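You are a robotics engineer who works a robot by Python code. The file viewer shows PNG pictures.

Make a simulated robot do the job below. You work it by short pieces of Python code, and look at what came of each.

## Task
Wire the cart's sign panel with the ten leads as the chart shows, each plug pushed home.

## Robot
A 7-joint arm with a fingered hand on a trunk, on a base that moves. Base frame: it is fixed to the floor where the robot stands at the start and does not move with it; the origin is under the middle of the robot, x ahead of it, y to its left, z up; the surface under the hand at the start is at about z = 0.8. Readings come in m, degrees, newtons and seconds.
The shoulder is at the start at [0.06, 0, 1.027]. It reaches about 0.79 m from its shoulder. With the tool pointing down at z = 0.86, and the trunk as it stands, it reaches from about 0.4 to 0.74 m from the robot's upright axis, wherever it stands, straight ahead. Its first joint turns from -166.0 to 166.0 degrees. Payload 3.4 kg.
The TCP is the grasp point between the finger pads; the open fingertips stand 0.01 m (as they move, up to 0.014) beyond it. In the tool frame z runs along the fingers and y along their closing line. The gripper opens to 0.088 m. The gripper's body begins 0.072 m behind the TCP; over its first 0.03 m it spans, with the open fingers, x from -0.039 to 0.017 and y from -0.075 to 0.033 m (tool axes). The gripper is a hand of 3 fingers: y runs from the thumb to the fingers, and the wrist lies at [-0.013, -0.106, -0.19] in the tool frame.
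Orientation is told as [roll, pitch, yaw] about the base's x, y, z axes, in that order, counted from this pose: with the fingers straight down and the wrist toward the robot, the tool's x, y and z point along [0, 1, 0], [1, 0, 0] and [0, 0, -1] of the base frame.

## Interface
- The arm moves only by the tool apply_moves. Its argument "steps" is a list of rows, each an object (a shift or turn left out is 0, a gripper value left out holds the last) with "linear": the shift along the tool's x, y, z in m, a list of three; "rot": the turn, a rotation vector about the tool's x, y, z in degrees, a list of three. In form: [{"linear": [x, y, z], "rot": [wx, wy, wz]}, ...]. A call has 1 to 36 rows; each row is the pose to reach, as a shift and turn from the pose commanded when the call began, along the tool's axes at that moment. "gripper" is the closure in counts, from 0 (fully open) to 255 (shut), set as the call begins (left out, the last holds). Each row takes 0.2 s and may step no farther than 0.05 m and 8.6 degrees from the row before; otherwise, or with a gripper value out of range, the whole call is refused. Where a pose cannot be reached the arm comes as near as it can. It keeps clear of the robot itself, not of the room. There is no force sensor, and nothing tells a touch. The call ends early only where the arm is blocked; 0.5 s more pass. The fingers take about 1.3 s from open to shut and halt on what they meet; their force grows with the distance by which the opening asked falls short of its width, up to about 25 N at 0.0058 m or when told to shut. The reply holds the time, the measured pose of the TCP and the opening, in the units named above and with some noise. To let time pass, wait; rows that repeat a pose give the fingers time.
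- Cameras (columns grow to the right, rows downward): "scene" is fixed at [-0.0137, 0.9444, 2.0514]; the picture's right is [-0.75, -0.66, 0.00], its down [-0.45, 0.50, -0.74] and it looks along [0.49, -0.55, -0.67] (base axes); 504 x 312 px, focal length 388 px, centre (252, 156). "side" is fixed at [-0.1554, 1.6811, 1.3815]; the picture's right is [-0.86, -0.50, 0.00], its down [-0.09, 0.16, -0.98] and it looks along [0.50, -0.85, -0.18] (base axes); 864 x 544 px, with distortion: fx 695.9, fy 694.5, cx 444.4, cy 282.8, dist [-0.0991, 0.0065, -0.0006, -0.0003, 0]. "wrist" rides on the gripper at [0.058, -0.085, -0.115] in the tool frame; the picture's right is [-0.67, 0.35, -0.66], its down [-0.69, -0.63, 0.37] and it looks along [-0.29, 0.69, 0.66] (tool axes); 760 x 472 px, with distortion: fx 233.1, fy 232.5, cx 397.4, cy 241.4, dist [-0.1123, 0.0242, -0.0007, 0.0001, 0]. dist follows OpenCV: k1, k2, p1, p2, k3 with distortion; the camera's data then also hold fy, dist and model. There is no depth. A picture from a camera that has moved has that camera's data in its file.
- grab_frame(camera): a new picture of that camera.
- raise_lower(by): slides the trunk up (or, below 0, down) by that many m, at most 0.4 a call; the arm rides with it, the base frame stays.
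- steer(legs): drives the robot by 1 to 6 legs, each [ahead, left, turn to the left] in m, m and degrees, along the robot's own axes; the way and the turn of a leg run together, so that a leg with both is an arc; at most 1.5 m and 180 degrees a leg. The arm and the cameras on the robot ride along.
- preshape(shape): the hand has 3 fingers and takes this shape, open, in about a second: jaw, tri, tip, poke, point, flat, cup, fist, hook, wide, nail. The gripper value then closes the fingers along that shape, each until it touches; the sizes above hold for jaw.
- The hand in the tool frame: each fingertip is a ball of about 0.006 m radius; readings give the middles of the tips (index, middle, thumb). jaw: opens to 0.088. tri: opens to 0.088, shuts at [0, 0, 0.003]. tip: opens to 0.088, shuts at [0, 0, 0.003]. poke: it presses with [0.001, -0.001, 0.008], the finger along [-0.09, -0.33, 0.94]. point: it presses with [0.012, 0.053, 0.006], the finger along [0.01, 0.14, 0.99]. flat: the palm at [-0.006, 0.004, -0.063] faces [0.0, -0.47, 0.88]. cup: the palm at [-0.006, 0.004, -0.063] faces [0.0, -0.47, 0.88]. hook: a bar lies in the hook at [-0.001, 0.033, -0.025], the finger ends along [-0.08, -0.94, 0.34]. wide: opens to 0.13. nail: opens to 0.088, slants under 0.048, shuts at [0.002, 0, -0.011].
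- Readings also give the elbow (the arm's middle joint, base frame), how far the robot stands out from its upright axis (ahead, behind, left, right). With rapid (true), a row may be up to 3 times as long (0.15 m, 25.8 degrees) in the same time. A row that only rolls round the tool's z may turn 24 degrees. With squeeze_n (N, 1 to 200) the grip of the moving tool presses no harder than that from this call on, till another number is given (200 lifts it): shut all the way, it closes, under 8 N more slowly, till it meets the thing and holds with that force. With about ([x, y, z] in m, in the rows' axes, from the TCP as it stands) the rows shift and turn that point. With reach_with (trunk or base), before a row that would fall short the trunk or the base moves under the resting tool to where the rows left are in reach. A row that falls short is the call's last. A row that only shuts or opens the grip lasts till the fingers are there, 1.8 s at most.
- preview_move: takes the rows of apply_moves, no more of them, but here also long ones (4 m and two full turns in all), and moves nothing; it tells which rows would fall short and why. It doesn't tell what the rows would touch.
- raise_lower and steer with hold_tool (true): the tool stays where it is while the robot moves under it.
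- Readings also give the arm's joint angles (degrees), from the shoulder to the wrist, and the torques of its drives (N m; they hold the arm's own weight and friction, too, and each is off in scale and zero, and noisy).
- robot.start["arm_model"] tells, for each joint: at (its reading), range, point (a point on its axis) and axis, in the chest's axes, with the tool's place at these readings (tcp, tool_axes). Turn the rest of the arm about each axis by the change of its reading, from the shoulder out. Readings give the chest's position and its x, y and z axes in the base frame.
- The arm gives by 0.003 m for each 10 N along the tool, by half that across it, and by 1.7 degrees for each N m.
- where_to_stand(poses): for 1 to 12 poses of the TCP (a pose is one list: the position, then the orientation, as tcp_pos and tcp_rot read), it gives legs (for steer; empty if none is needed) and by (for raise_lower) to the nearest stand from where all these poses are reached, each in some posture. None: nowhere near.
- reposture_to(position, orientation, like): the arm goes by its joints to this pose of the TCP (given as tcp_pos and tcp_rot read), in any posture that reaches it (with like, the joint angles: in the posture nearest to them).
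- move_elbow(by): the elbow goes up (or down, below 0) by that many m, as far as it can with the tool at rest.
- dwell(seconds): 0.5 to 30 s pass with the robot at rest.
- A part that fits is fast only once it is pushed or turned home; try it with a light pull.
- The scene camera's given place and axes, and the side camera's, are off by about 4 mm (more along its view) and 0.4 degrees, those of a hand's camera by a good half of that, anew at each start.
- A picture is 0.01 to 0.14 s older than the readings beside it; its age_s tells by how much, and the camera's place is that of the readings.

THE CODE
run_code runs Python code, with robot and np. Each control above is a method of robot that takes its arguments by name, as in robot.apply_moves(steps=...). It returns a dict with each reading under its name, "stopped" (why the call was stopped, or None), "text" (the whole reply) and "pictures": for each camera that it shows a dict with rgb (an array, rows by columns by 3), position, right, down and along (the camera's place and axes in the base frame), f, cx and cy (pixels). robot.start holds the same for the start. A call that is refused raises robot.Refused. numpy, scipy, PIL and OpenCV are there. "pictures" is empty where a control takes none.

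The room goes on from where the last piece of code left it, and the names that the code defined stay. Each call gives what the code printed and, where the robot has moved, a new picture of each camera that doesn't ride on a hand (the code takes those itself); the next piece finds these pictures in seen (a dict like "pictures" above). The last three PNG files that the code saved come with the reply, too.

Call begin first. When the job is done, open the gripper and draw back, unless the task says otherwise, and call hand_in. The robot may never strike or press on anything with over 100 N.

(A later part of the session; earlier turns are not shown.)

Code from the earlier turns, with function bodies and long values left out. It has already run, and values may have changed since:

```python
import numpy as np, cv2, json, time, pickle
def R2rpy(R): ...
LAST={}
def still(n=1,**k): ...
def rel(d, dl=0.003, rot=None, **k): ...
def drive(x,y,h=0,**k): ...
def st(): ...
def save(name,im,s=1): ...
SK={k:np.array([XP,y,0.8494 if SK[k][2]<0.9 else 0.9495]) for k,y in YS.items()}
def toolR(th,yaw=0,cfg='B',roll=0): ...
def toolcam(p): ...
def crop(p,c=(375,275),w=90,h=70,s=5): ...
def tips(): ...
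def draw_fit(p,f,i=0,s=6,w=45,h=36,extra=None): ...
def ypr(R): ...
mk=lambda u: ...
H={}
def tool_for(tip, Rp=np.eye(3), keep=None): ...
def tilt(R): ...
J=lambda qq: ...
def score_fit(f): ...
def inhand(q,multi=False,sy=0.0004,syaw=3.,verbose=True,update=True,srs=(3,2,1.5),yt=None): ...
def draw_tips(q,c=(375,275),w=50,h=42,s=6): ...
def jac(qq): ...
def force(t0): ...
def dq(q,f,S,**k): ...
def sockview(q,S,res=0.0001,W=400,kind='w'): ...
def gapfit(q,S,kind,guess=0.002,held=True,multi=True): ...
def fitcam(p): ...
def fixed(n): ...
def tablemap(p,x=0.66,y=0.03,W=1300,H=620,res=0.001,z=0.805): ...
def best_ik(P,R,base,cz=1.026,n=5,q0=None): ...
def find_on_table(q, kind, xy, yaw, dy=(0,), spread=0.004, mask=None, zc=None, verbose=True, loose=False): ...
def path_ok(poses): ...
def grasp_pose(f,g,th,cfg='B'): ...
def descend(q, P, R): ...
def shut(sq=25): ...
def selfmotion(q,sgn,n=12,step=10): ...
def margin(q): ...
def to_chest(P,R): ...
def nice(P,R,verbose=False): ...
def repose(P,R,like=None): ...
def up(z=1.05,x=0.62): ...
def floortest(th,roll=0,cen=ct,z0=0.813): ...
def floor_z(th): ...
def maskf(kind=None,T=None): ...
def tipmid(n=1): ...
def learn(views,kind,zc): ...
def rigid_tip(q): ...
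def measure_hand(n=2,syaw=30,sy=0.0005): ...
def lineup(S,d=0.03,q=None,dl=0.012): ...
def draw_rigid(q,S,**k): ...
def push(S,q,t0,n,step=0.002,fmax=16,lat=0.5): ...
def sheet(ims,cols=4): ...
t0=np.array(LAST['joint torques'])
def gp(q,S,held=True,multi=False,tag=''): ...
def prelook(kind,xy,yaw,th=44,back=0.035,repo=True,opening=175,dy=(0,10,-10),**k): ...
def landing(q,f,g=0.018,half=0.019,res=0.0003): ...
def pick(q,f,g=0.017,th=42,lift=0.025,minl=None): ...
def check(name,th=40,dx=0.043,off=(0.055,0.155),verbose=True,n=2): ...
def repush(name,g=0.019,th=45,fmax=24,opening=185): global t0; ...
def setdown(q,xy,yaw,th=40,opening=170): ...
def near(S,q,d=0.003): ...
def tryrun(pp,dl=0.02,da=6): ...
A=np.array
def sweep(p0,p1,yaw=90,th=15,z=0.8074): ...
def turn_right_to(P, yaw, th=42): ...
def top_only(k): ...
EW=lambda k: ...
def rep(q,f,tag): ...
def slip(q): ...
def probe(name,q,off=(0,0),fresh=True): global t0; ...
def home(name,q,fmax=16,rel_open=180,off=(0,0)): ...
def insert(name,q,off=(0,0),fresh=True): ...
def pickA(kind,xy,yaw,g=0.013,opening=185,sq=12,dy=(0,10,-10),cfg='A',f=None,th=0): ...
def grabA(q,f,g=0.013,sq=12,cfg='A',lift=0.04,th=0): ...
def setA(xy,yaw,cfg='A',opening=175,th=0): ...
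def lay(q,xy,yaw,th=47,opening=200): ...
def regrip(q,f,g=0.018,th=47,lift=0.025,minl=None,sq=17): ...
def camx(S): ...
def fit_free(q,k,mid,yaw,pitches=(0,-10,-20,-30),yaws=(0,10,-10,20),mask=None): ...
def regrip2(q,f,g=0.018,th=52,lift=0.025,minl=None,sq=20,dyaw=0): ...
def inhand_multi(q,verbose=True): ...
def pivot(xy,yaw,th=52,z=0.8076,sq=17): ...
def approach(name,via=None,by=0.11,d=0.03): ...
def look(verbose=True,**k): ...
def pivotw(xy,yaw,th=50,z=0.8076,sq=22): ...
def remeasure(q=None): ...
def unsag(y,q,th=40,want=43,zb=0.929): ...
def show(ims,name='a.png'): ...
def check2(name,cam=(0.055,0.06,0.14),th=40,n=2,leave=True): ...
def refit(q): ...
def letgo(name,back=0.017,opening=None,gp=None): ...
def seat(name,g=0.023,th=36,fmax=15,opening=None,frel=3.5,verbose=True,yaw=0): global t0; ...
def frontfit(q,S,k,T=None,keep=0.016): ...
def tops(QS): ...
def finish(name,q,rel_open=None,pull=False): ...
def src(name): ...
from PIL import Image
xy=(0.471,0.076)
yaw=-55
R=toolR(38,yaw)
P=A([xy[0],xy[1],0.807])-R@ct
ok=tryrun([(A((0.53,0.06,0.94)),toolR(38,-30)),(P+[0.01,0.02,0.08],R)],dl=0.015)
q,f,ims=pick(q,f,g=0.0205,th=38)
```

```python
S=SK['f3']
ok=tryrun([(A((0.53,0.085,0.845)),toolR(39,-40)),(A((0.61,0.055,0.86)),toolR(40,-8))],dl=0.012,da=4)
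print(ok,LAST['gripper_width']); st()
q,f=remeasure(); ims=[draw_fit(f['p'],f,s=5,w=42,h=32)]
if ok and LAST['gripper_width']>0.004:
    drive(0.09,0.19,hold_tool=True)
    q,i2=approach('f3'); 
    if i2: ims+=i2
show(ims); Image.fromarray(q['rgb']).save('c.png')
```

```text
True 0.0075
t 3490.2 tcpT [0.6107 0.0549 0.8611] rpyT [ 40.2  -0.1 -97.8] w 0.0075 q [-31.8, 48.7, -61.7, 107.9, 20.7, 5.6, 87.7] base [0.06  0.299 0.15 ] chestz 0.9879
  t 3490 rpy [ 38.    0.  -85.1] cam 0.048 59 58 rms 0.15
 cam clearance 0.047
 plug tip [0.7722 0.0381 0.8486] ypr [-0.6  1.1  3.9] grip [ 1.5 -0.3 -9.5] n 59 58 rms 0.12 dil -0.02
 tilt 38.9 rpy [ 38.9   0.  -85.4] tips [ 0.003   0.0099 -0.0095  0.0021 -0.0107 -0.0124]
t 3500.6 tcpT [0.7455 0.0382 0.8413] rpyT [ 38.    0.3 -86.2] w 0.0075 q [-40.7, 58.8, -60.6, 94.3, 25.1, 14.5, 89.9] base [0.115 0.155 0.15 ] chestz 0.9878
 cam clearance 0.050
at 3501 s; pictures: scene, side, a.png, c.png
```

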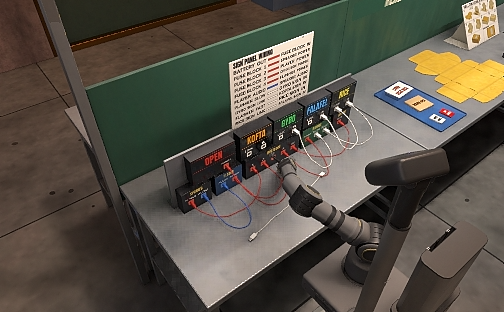

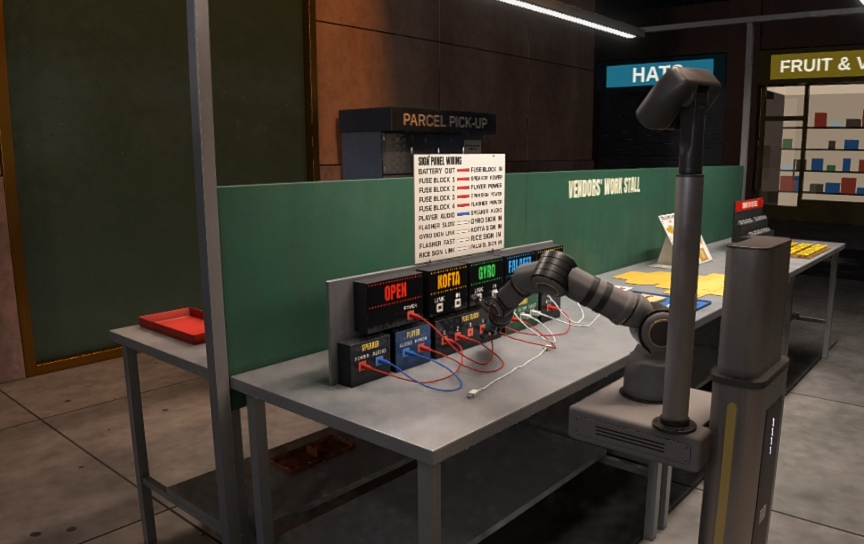

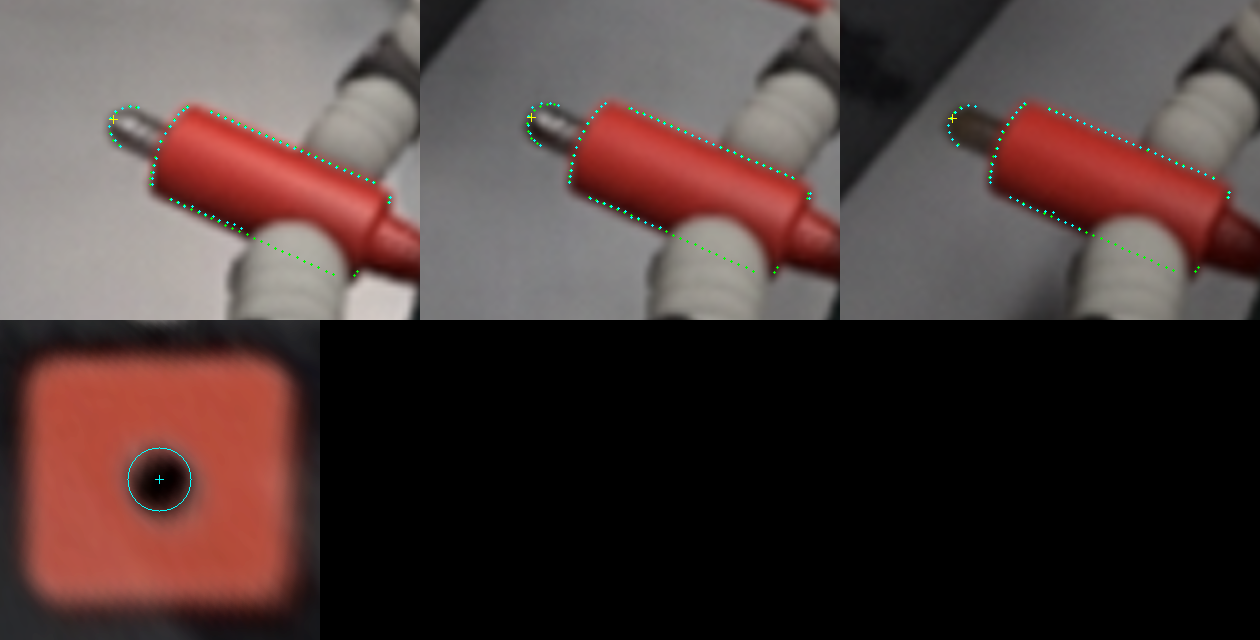

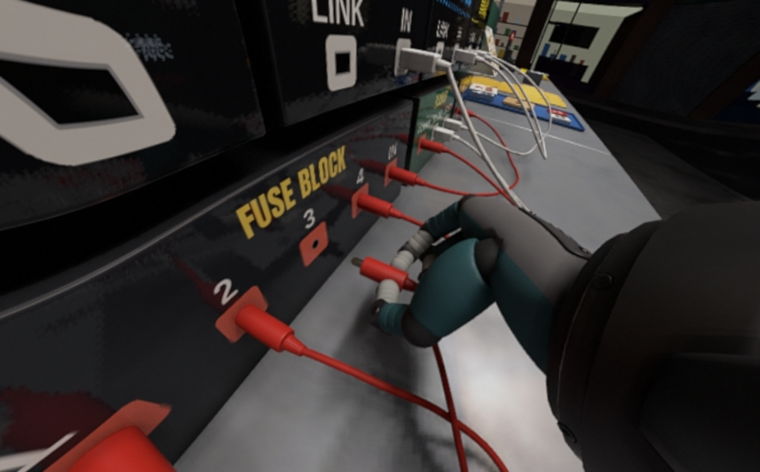

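```python
ok,q,ims=insert('f3',q); st(); show(ims); Image.fromarray(q['rgb']).save('c.png')
```

```text
refit: side 0.35, along sight -0.27 43
 near [-4.4  0.4  0.4] ['f3', 'kI', 'gL']
 probe (1.0 0.5 0.8):1 (1.5 -0.6 0.6):3 (1.6 -0.6 0.3):4 (2.0 -0.7 0.2):5 (2.4 -0.6 0.3):8 (3.2 -0.8 -0.0):9 | slip [-1.9  1.4 -1.7] [0.2 2.9 6. ] 47 ['kI', 'gL']
MISS
t 3519.2 tcpT [0.7757 0.0396 0.8396] rpyT [ 38.9  -0.3 -85.1] w 0.0064 q [-36.8, 62.8, -59.7, 85.9, 25.7, 16.7, 90.7] base [0.115 0.155 0.15 ] chestz 0.988
at 3519 s; pictures: scene, side, a.png, c.png
```

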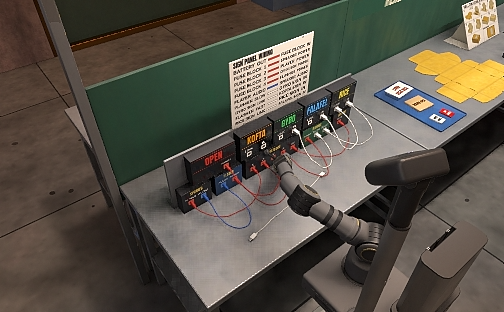

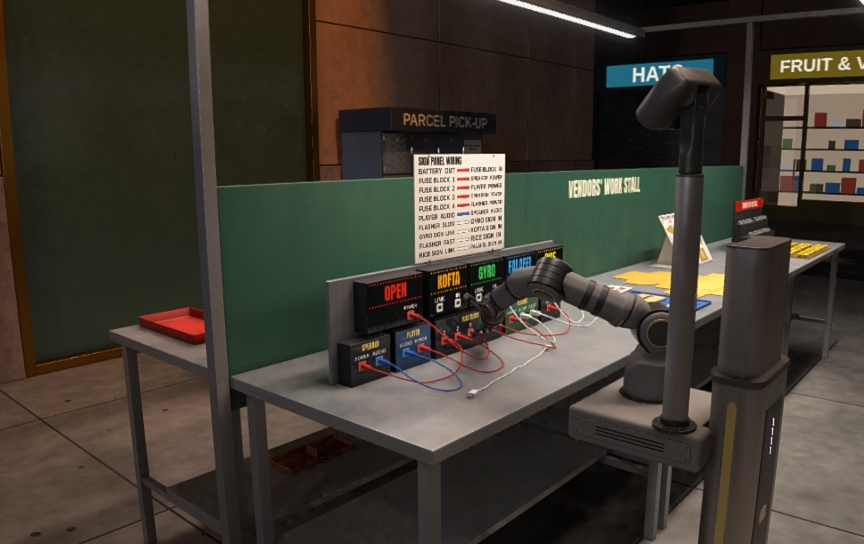

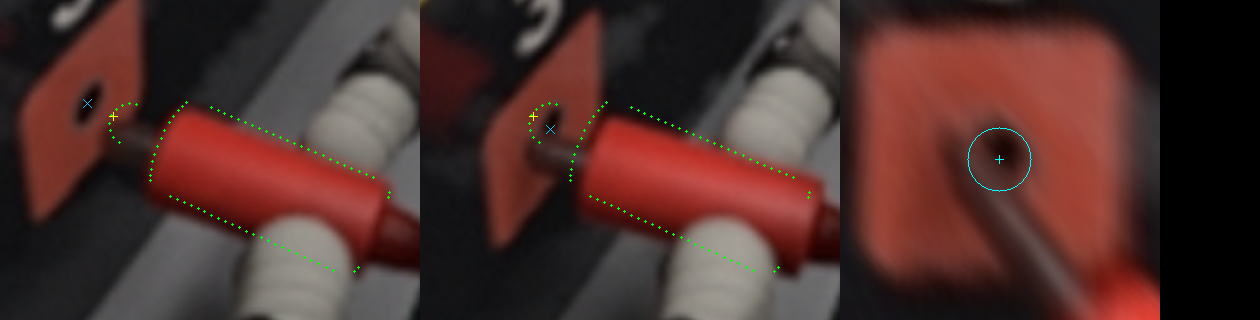

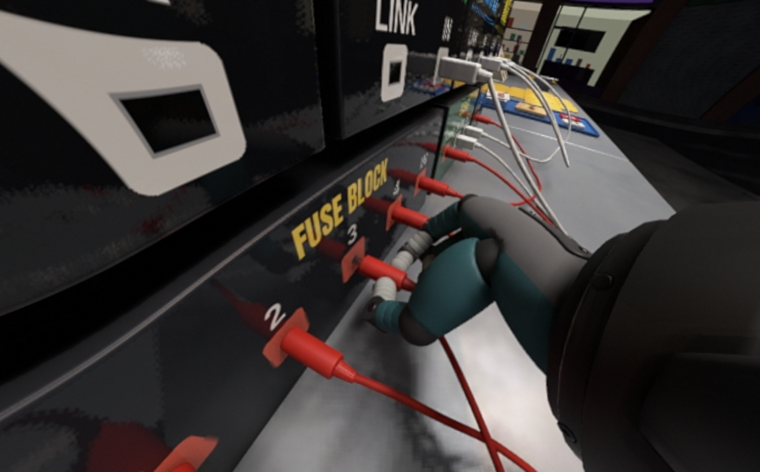

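```python
rel([-0.012,0,0],0.002)
q=look(False); print(tips(), LAST['gripper_width'])
f=inhand_multi(q,True); 
T=tips(); d=(T[0]+T[2])/2-f['c']; print('pinch in plug frame',(f['R'].T@d*1000).round(1), 'rpy',R2rpy(tool_for(S)[1]).round(1),'cam',camx(S))
show([draw_fit(f['p'],f,s=5,w=42,h=32),crop(q,(385,275),50,40,4)]); Image.fromarray(q['rgb']).save('c.png')
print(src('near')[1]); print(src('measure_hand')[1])
```

```text
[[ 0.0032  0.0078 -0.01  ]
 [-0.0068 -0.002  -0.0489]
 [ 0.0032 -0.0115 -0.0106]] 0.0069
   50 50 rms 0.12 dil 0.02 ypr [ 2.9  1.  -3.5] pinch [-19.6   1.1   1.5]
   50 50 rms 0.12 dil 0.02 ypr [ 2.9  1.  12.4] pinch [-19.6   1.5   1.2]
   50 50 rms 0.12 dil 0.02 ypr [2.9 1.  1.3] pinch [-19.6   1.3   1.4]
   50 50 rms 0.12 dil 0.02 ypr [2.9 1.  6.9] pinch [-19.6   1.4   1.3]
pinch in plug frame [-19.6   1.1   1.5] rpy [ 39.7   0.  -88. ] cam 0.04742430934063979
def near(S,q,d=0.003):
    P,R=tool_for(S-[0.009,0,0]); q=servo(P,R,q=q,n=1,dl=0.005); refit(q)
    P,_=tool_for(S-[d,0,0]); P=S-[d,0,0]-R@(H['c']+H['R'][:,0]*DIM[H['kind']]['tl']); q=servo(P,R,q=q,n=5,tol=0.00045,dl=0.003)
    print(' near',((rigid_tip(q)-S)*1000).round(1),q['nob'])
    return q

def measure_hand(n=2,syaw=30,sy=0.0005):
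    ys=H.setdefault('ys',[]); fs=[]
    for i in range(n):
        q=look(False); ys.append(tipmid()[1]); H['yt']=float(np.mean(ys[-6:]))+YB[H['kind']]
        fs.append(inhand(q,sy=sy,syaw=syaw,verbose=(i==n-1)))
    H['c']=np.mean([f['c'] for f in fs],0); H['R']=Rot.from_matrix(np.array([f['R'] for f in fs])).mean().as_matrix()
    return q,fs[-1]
at 3521 s; pictures: scene, side, a.png, c.png
```

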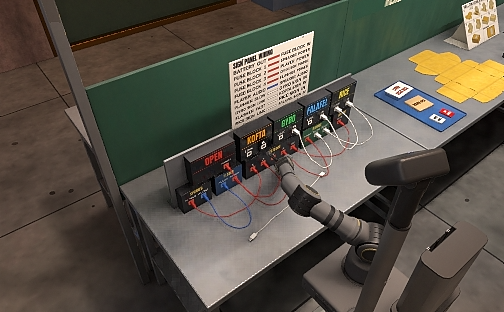

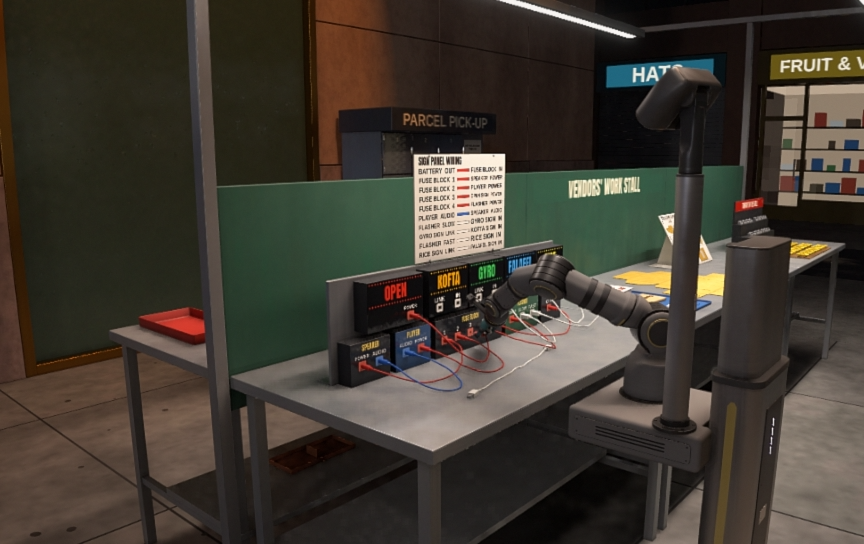

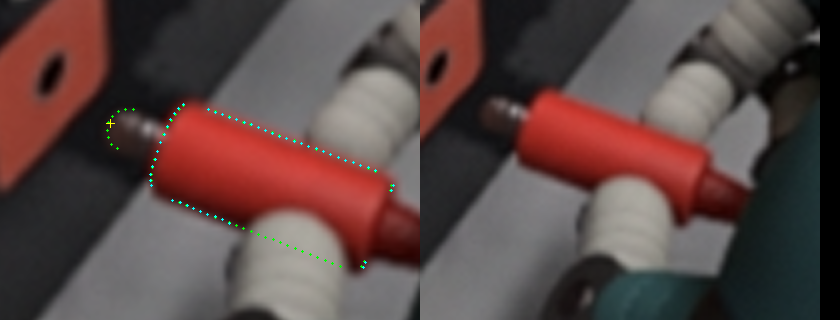

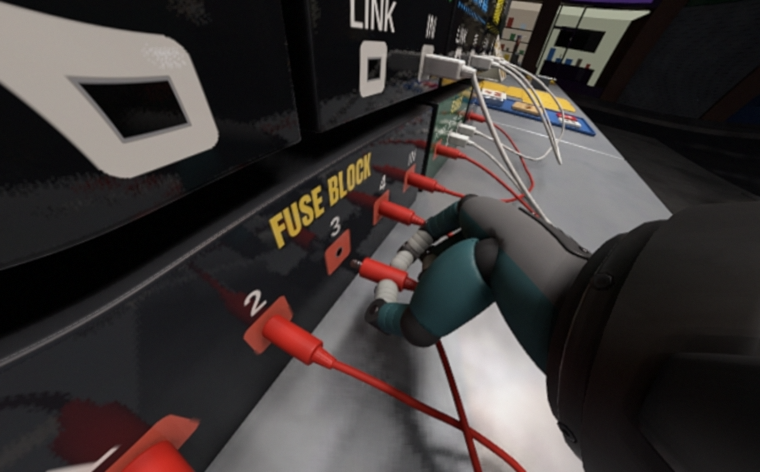

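```python
H['ys']=[tipmid()[1]]
q,f=lineup(S,0.02,q,dl=0.004); ims=[draw_fit(f['p'],f,s=5,w=42,h=32)]
q=near(S,q,0.003); ims.append(draw_rigid(q,S,s=5,w=42,h=32)); print(slip(q), tips()[[0,2]].ravel())
ims.append(sockview(q,S,W=320,kind='r'))
show(ims)
```

```text
plug tip [0.7808 0.0388 0.8485] ypr [-1.6  2.3 -3.1] grip [  2.6  -1.2 -10. ] n 52 52 rms 0.10 dil -0.13
 tilt 42.2 rpy [ 42.3   0.  -86.3] tips [ 0.0032  0.0078 -0.01    0.0032 -0.0115 -0.0106]
 refit: side -0.23, along sight -1.65 48
 refit: side -0.04, along sight -1.80 49
 near [-3.  -0.4 -0.1] ['f3', 'gL']
(array([-0.5061,  0.0526, -0.1171]), array([ 0.0006, -0.244 ,  0.3085]), 45) [ 0.0032  0.0078 -0.01    0.0032 -0.0115 -0.0106]
at 3527 s; pictures: scene, side, a.png
```

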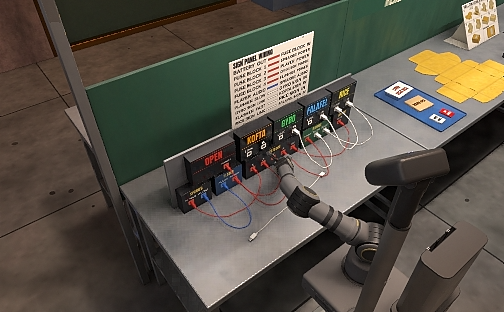

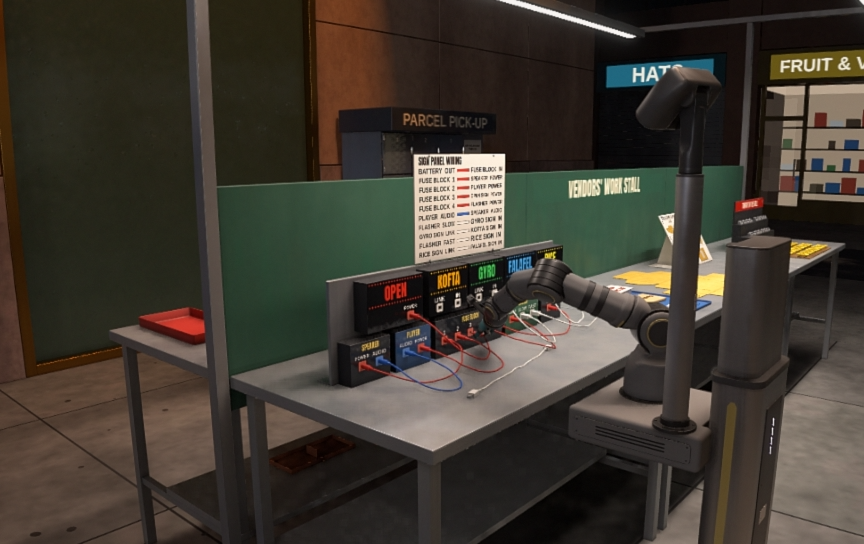

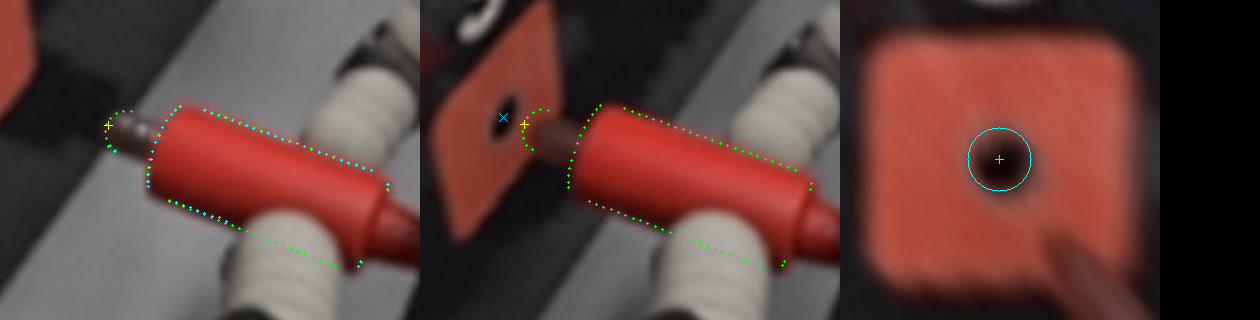

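```python
ok,q,ims=insert('f3',q,fresh=False); st(); show(ims); Image.fromarray(q['rgb']).save('c.png')
```

```text
probe (-2.6 0.6 -0.3):0 (-1.0 -0.1 0.4):0 (0.4 0.0 -0.2):0 (1.5 -0.0 -0.4):0 (2.2 0.1 -0.6):1 (3.3 0.5 0.2):0 | slip [-1.1 -0.5  0. ] [ 0.  -1.6  0.6] 47 ['gL']
 depth:force 4.7:4 5.1:4 6.1:8 6.7:10 7.2:13 9.7:13 11.3:15 12.7:15 lat [-1.4  0.2] [15.2  1.7  2.7]
 gap 5.62 [ 5.   0.2 -0.1] 48 45
NOT HOME
t 3545.5 tcpT [0.7883 0.035  0.8376] rpyT [ 42.3   0.2 -86.7] w 0.0072 q [-35.6, 66.5, -60.5, 82.5, 27.9, 16.1, 94.3] base [0.115 0.155 0.15 ] chestz 0.9871
at 3546 s; pictures: scene, side, a.png, c.png
```

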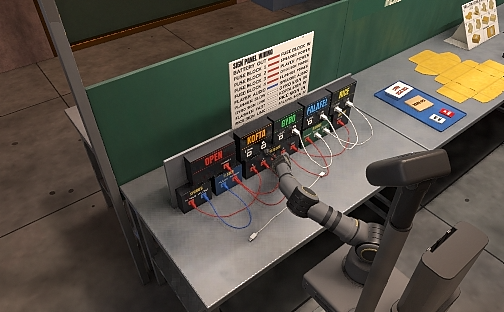

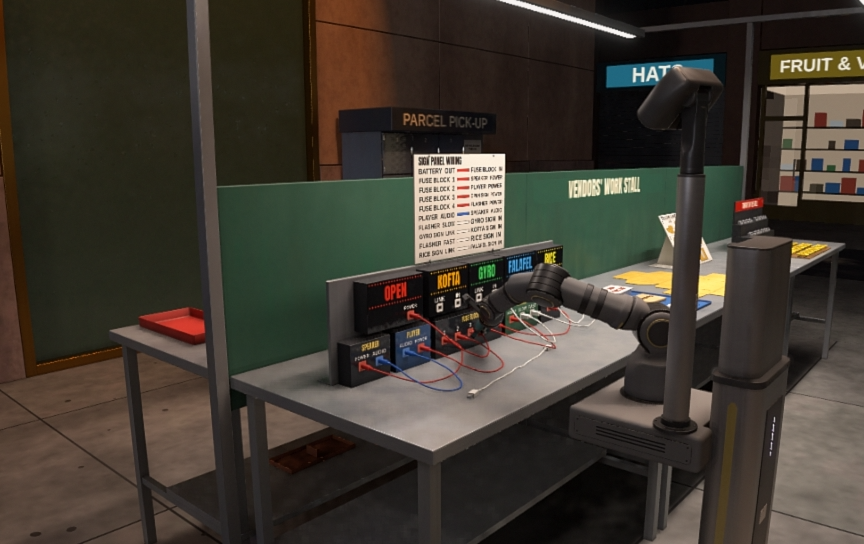

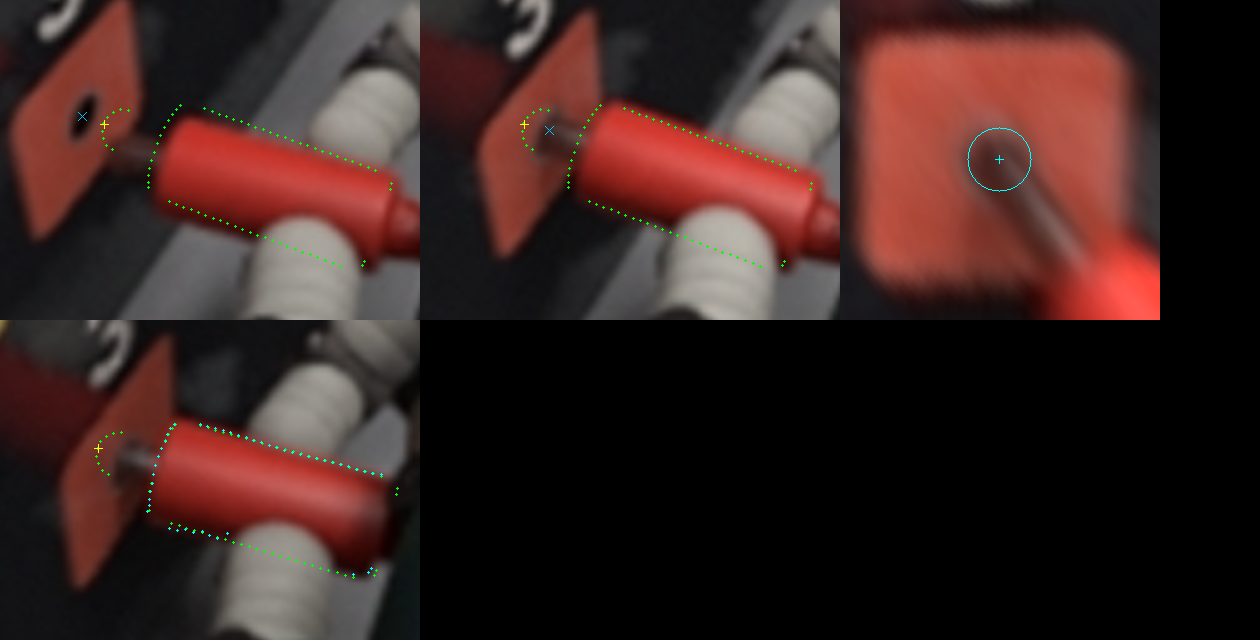

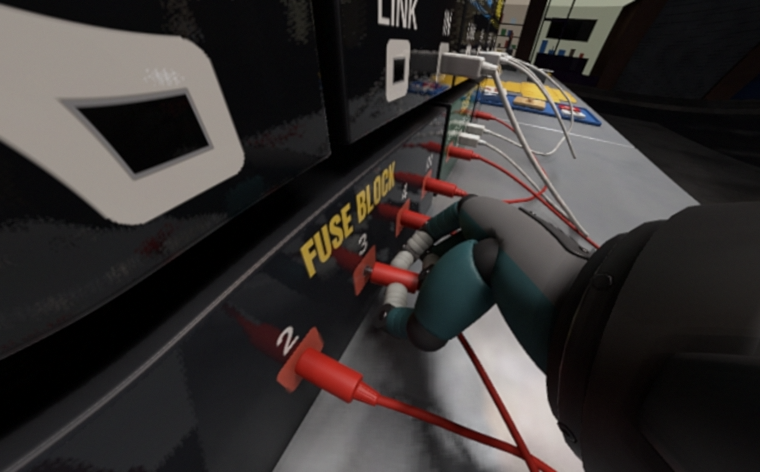

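```python
def gp(tag,k='r',multi=True):
    global q,f
    q=look(False); f=gapfit(q,S,k,0.005,multi=multi); F=force(t0)
    T=tips(); pw=q['tcp']+q['R']@((T[0]+T[2])/2); d=f['R'].T@(pw-f['c'])
    print(tag,'gap %.2f'%(f['gap']*1000),ypr(f['R']),f['n'],f['inl'],'F',F.round(1),'pinch',(d*1000).round(1),'w',LAST['gripper_width'],q['nob'])
    return draw_fit(q,f,s=5,w=42,h=32)
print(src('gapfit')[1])
ims=[gp('now')]
for i in range(6):
    rel([-0.001,0,0],0.001); still(1)
    if force(t0)[0]<5: break
ims.append(gp('eased'))
rel([0,0.0016,0],0.001); ims.append(gp('side'))
show(ims)
```

```text
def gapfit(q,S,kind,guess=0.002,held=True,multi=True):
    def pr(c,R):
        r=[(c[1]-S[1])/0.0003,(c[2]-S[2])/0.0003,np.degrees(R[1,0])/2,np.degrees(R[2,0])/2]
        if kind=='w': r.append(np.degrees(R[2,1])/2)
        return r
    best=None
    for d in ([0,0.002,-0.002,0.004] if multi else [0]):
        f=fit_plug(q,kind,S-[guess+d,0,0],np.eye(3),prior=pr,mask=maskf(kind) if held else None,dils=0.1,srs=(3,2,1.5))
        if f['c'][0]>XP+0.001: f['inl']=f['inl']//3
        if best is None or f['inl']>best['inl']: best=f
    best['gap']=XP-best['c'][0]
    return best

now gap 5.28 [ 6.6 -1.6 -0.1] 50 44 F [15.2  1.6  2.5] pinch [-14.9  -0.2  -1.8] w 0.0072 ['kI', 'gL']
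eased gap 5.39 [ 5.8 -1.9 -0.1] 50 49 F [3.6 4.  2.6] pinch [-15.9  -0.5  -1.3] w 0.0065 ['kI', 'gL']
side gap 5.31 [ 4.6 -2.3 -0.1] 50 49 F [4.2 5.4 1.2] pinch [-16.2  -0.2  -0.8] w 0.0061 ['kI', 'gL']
at 3553 s; pictures: scene, side, a.png
```

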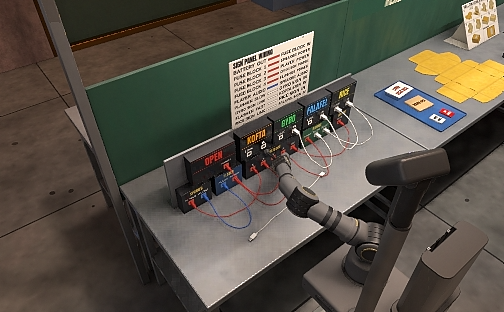

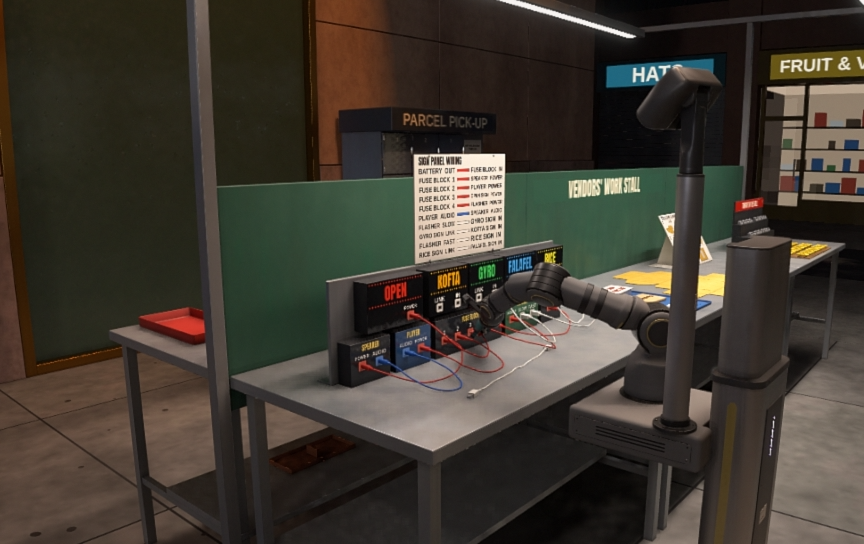

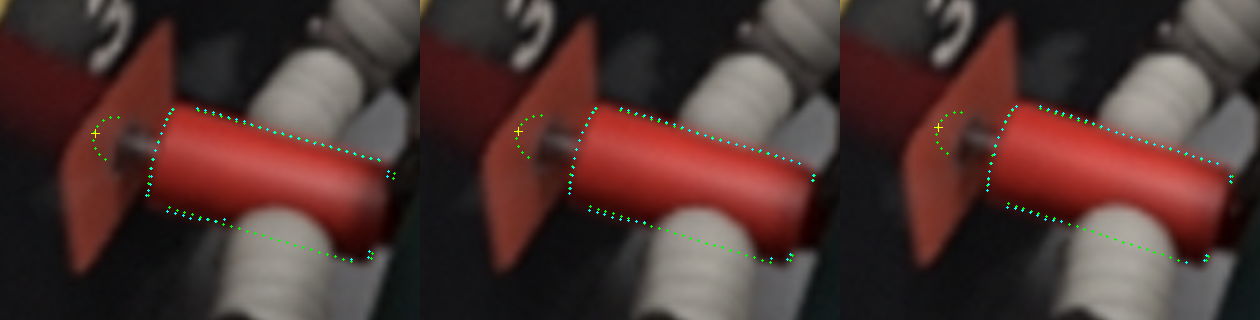

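```python
ims=[]
rel([0,0.0014,-0.0004],0.001); still(1); ims.append(gp('side2'))
if ypr(f['R'])[0]>2:
    rel([0,0.001,-0.0003],0.001); still(1); ims.append(gp('side3'))
show(ims); Image.fromarray(q['rgb']).save('c.png'); print(tips())
```

```text
side2 gap 5.27 [ 4.5 -2.5 -0.1] 50 43 F [3.7 8.1 2.5] pinch [-16.4   0.1  -0.6] w 0.0059 ['kI', 'gL']
side3 gap 5.23 [ 3.8 -3.  -0.1] 49 44 F [ 4.5  8.5 -0.2] pinch [-15.5   0.3  -1.1] w 0.0058 ['kI', 'gL']
[[ 0.0032  0.0078 -0.0098]
 [-0.0065 -0.0009 -0.0493]
 [-0.0017 -0.0107 -0.0131]]
at 3555 s; pictures: scene, side, a.png, c.png
```

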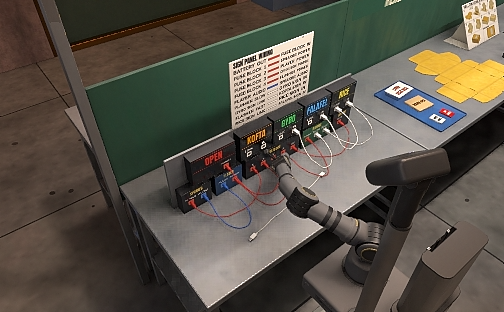

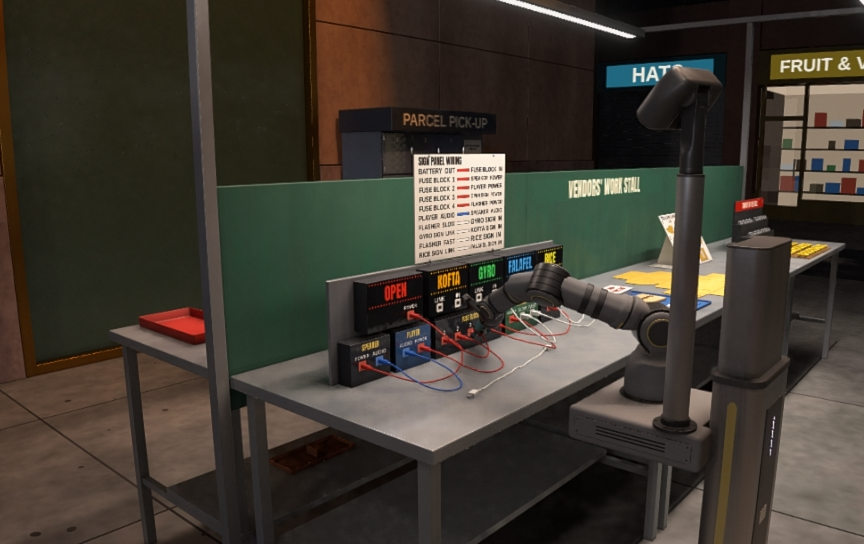

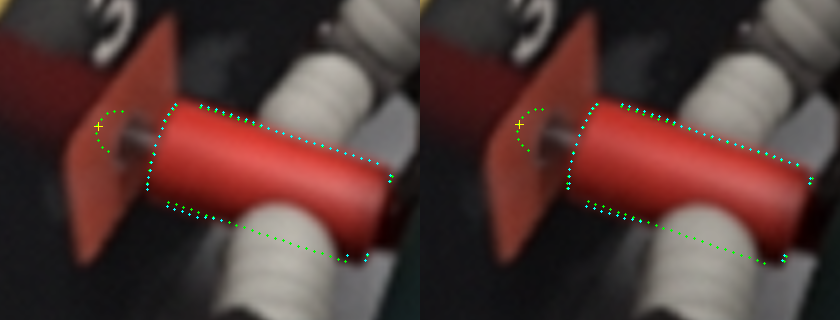

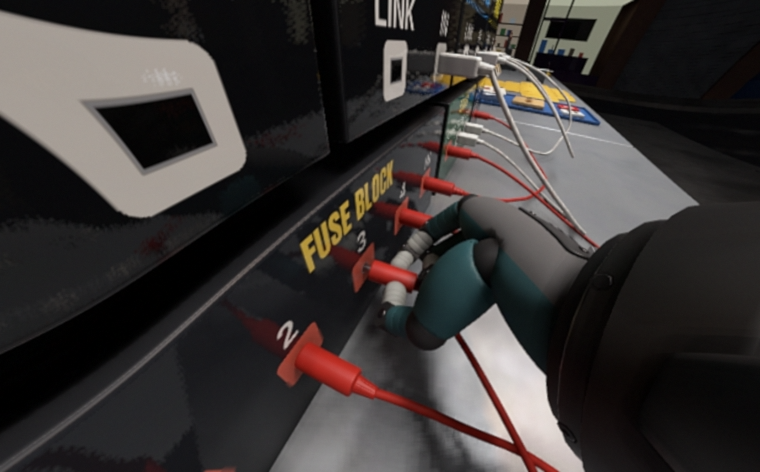

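```python
ims=[]
rel([0,-0.003,0.0003],0.001); still(1); ims.append(gp('neutral')); print(tips()[[0,2]].ravel())
still(4,gripper=255,squeeze_n=5); ims.append(gp('sq5')); print(tips()[[0,2]].ravel())
still(4,gripper=255,squeeze_n=2); ims.append(gp('sq2')); print(tips()[[0,2]].ravel())
show(ims)
```

```text
neutral gap 5.15 [ 4.9 -2.4 -0.1] 51 49 F [5.5 4.2 1.4] pinch [-16.2  -0.2  -0.8] w 0.0059 ['kI', 'gL']
[ 0.0029  0.0087 -0.0114 -0.0025 -0.011  -0.0131]
sq5 gap 5.35 [ 1.6 -1.7  0. ] 50 45 F [3.5 3.5 0.8] pinch [-14.8   0.3  -0.6] w 0.0085 ['kI', 'gL']
[ 0.0029  0.0087 -0.0114 -0.0017 -0.013  -0.013 ]
sq2 gap 5.04 [-0.4 -2.8  0. ] 47 44 F [2.5 2.6 0.3] pinch [-12.3   0.3   0.3] w 0.0081 ['kI', 'gL']
[ 0.0033  0.0091 -0.0106  0.0015 -0.0134 -0.012 ]
at 3560 s; pictures: scene, side, a.png
```

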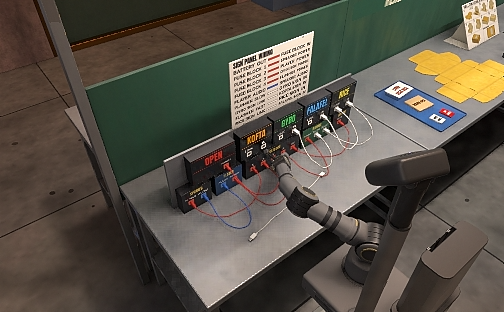

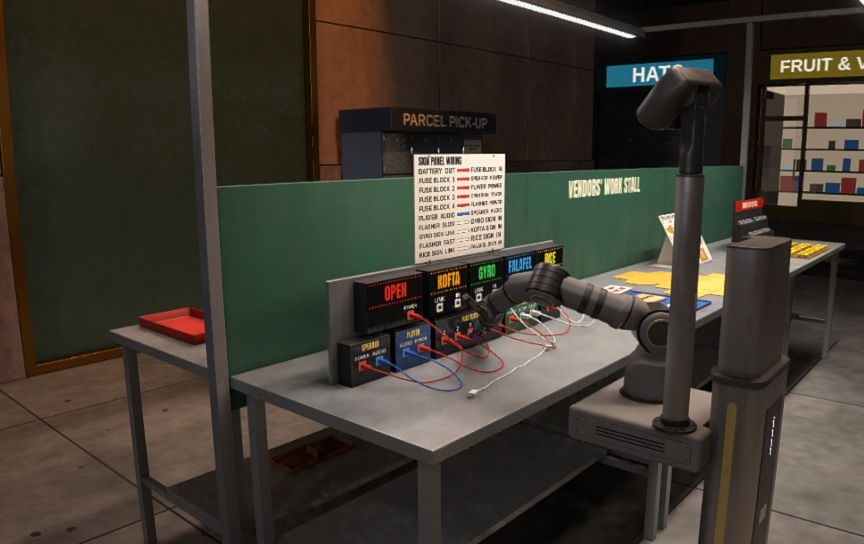

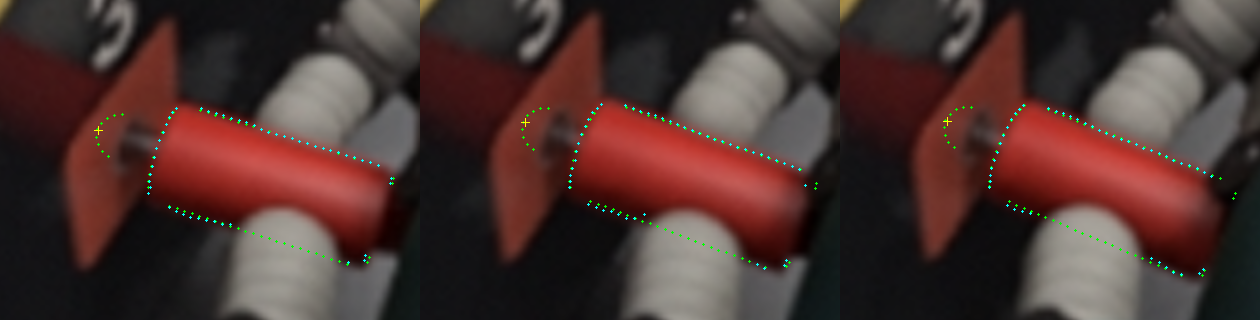

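```python
ims=[]
for i in range(4):
    rel([-0.0015,0,0],0.001); im=gp('back%d'%i)
    T=tips(); pw=q['tcp']+q['R']@((T[0]+T[2])/2); d=f['R'].T@(pw-f['c'])
    if f['gap']>0.0060 or d[0]<-0.0165: break
ims.append(im); print(tips()[[0,2]].ravel())
still(1,gripper=255,squeeze_n=8); still(3,gripper=255,squeeze_n=20); ims.append(gp('sq20')); print(tips()[[0,2]].ravel())
show(ims)
```

```text
back0 gap 5.13 [-1.  -3.8  0.1] 48 42 F [-0.8  2.8 -0.7] pinch [-12.8   0.1  -0.3] w 0.0074 ['kI', 'gL']
back1 gap 5.17 [-1.6 -4.5  0.1] 48 42 F [-0.5  2.5 -1.9] pinch [-13.4  -0.1  -1.4] w 0.0075 ['kI', 'gL']
back2 gap 5.36 [-2.6 -4.4  0.1] 48 42 F [-2.7  2.3 -1.4] pinch [-13.8   0.1  -1. ] w 0.0073 ['kI', 'gL']
back3 gap 5.35 [-2.3 -4.8  0.3] 49 40 F [-3.5  1.6 -0.8] pinch [-15.1   0.1  -0.8] w 0.0075 ['kI', 'gL']
[ 0.0019  0.0096 -0.0097  0.002  -0.0131 -0.0108]
sq20 gap 5.61 [ 1.8 -4.5 -0. ] 49 47 F [-4.2  2.8  0.1] pinch [-15.1   0.4  -0.9] w 0.0057 ['kI', 'gL']
[ 0.0033  0.0084 -0.0095  0.0005 -0.0109 -0.0125]
at 3565 s; pictures: scene, side, a.png
```

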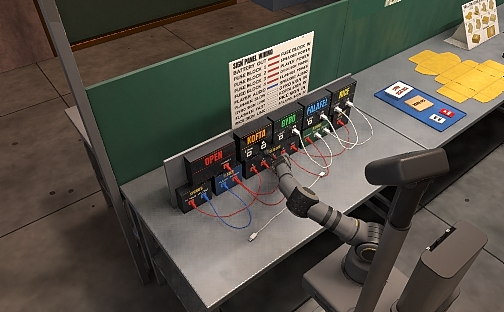

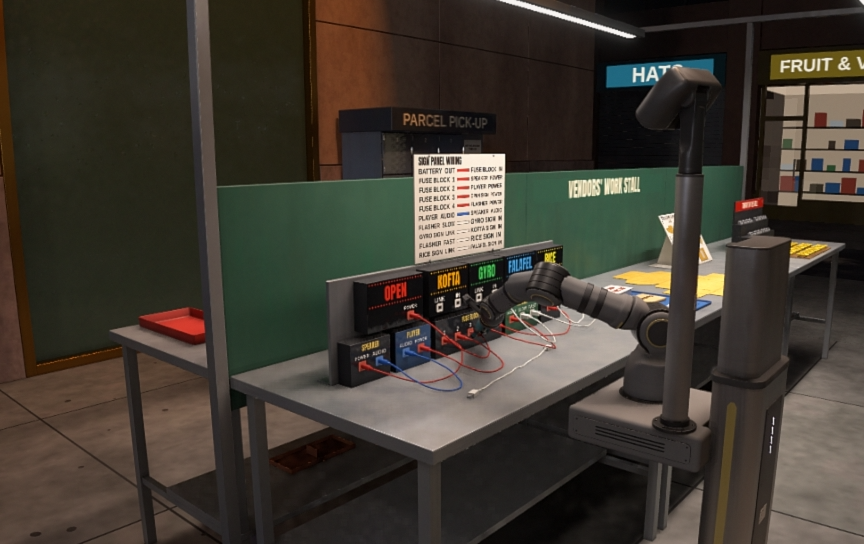

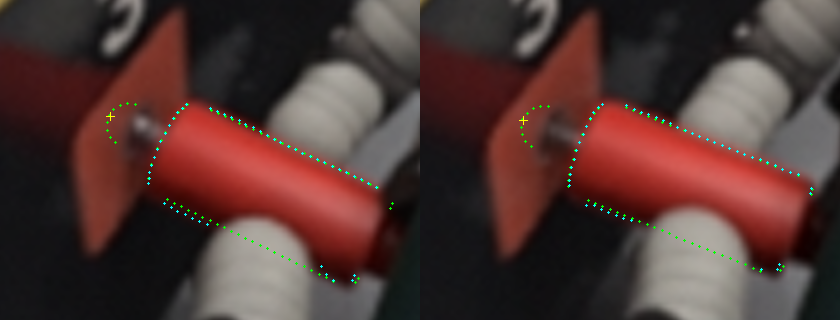

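```python
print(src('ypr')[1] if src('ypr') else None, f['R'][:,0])
for i in range(2):
    gp('again'); T=tips(); pw=q['tcp']+q['R']@((T[0]+T[2])/2); print(((pw-S)*1000).round(1), ((f['c']-S)*1000).round(1), f['R'][:,0].round(3))
```

```text
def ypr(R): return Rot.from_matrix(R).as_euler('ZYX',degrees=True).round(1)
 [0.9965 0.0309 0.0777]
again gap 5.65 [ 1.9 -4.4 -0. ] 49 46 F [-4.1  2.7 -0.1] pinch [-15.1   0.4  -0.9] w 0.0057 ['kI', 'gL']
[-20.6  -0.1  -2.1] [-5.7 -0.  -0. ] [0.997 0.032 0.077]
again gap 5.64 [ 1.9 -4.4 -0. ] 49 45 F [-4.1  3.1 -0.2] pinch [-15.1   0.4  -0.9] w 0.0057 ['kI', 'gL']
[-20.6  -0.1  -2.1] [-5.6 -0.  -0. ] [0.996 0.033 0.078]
at 3566 s; pictures: scene, side
```

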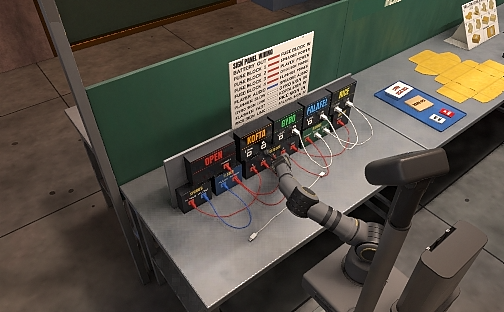

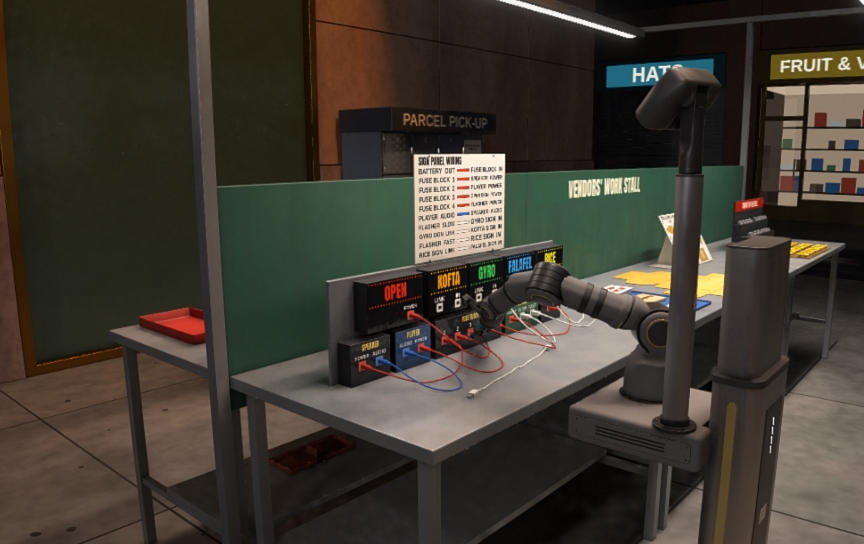

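```python
ims=[]
rel([0.0005,0.0002,0.0015],0.001); gp('raised')
still(2,gripper=255,squeeze_n=25)
for i in range(10):
    a=f['R'][:,0]; e=np.array([0,np.clip(a[1]*0.015*0.4,-0.0003,0.0003),np.clip(a[2]*0.015*0.5,-0.0005,0.0005)])
    rel(e+[0.0016,0,0],0.001); im=gp('push%d'%i); F=force(t0)
    T=tips(); pw=q['tcp']+q['R']@((T[0]+T[2])/2); d=f['R'].T@(pw-f['c'])
    if i%3==2: ims.append(im)
    if F[0]>19 or d[0]>-0.0105 or (f['gap']<0.0008 and F[0]>13): break
ims.append(im); print(tips()[[0,2]].ravel()); show(ims); Image.fromarray(q['rgb']).save('c.png')
```

```text
raised gap 5.60 [ 1.4 -3.2  0. ] 49 46 F [-4.6  3.1  0.7] pinch [-14.8   0.4  -0.5] w 0.0057 ['kI', 'gL']
push0 gap 6.00 [ 3.2 -3.2 -0.1] 49 44 F [-1.5  4.7  1.1] pinch [-14.2  -0.4  -1.2] w 0.0053 ['kI', 'gL']
push1 gap 6.07 [ 4.6 -3.2 -0.1] 50 48 F [-1.4  6.3  1.9] pinch [-14.6  -0.1  -1.2] w 0.0052 ['kI', 'gL']
push2 gap 6.23 [ 5.1 -0.   0. ] 49 47 F [2.2 6.7 1.7] pinch [-14.1  -0.1  -1.8] w 0.0053 ['kI', 'gL']
push3 gap 6.29 [ 4.9  1.2 -0.1] 46 44 F [3.5 7.5 2.3] pinch [-13.4  -0.4  -2.1] w 0.0053 ['kI', 'gL']
push4 gap 6.42 [ 5.4  1.3 -0. ] 46 46 F [4.7 8.2 2.7] pinch [-13.1  -0.5  -2.3] w 0.0055 ['kI', 'gL']
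push5 gap 6.41 [5.8 1.4 0. ] 46 43 F [8.  7.6 2. ] pinch [-12.5  -0.7  -2.6] w 0.006 ['kI', 'gL']
push6 gap 6.36 [6.3 1.3 0.1] 45 42 F [10.4  7.5  2.8] pinch [-12.7  -0.7  -2.3] w 0.0062 ['kI', 'gL']
push7 gap 6.39 [6.1 1.4 0. ] 45 44 F [12.1  8.6  3. ] pinch [-12.5  -0.8  -2.4] w 0.0062 ['kI', 'gL']
push8 gap 6.16 [5.8 1.2 0. ] 43 40 F [14.9  8.1  3.2] pinch [-12.   -0.8  -2.2] w 0.0063 ['kI', 'gL']
push9 gap 6.07 [5.5 1.1 0. ] 43 42 F [17.6  8.5  3.5] pinch [-11.1  -0.6  -2. ] w 0.0062 ['kI', 'gL']
[ 0.0028  0.0083 -0.011  -0.0033 -0.0104 -0.0127]
at 3577 s; pictures: scene, side, a.png, c.png
```

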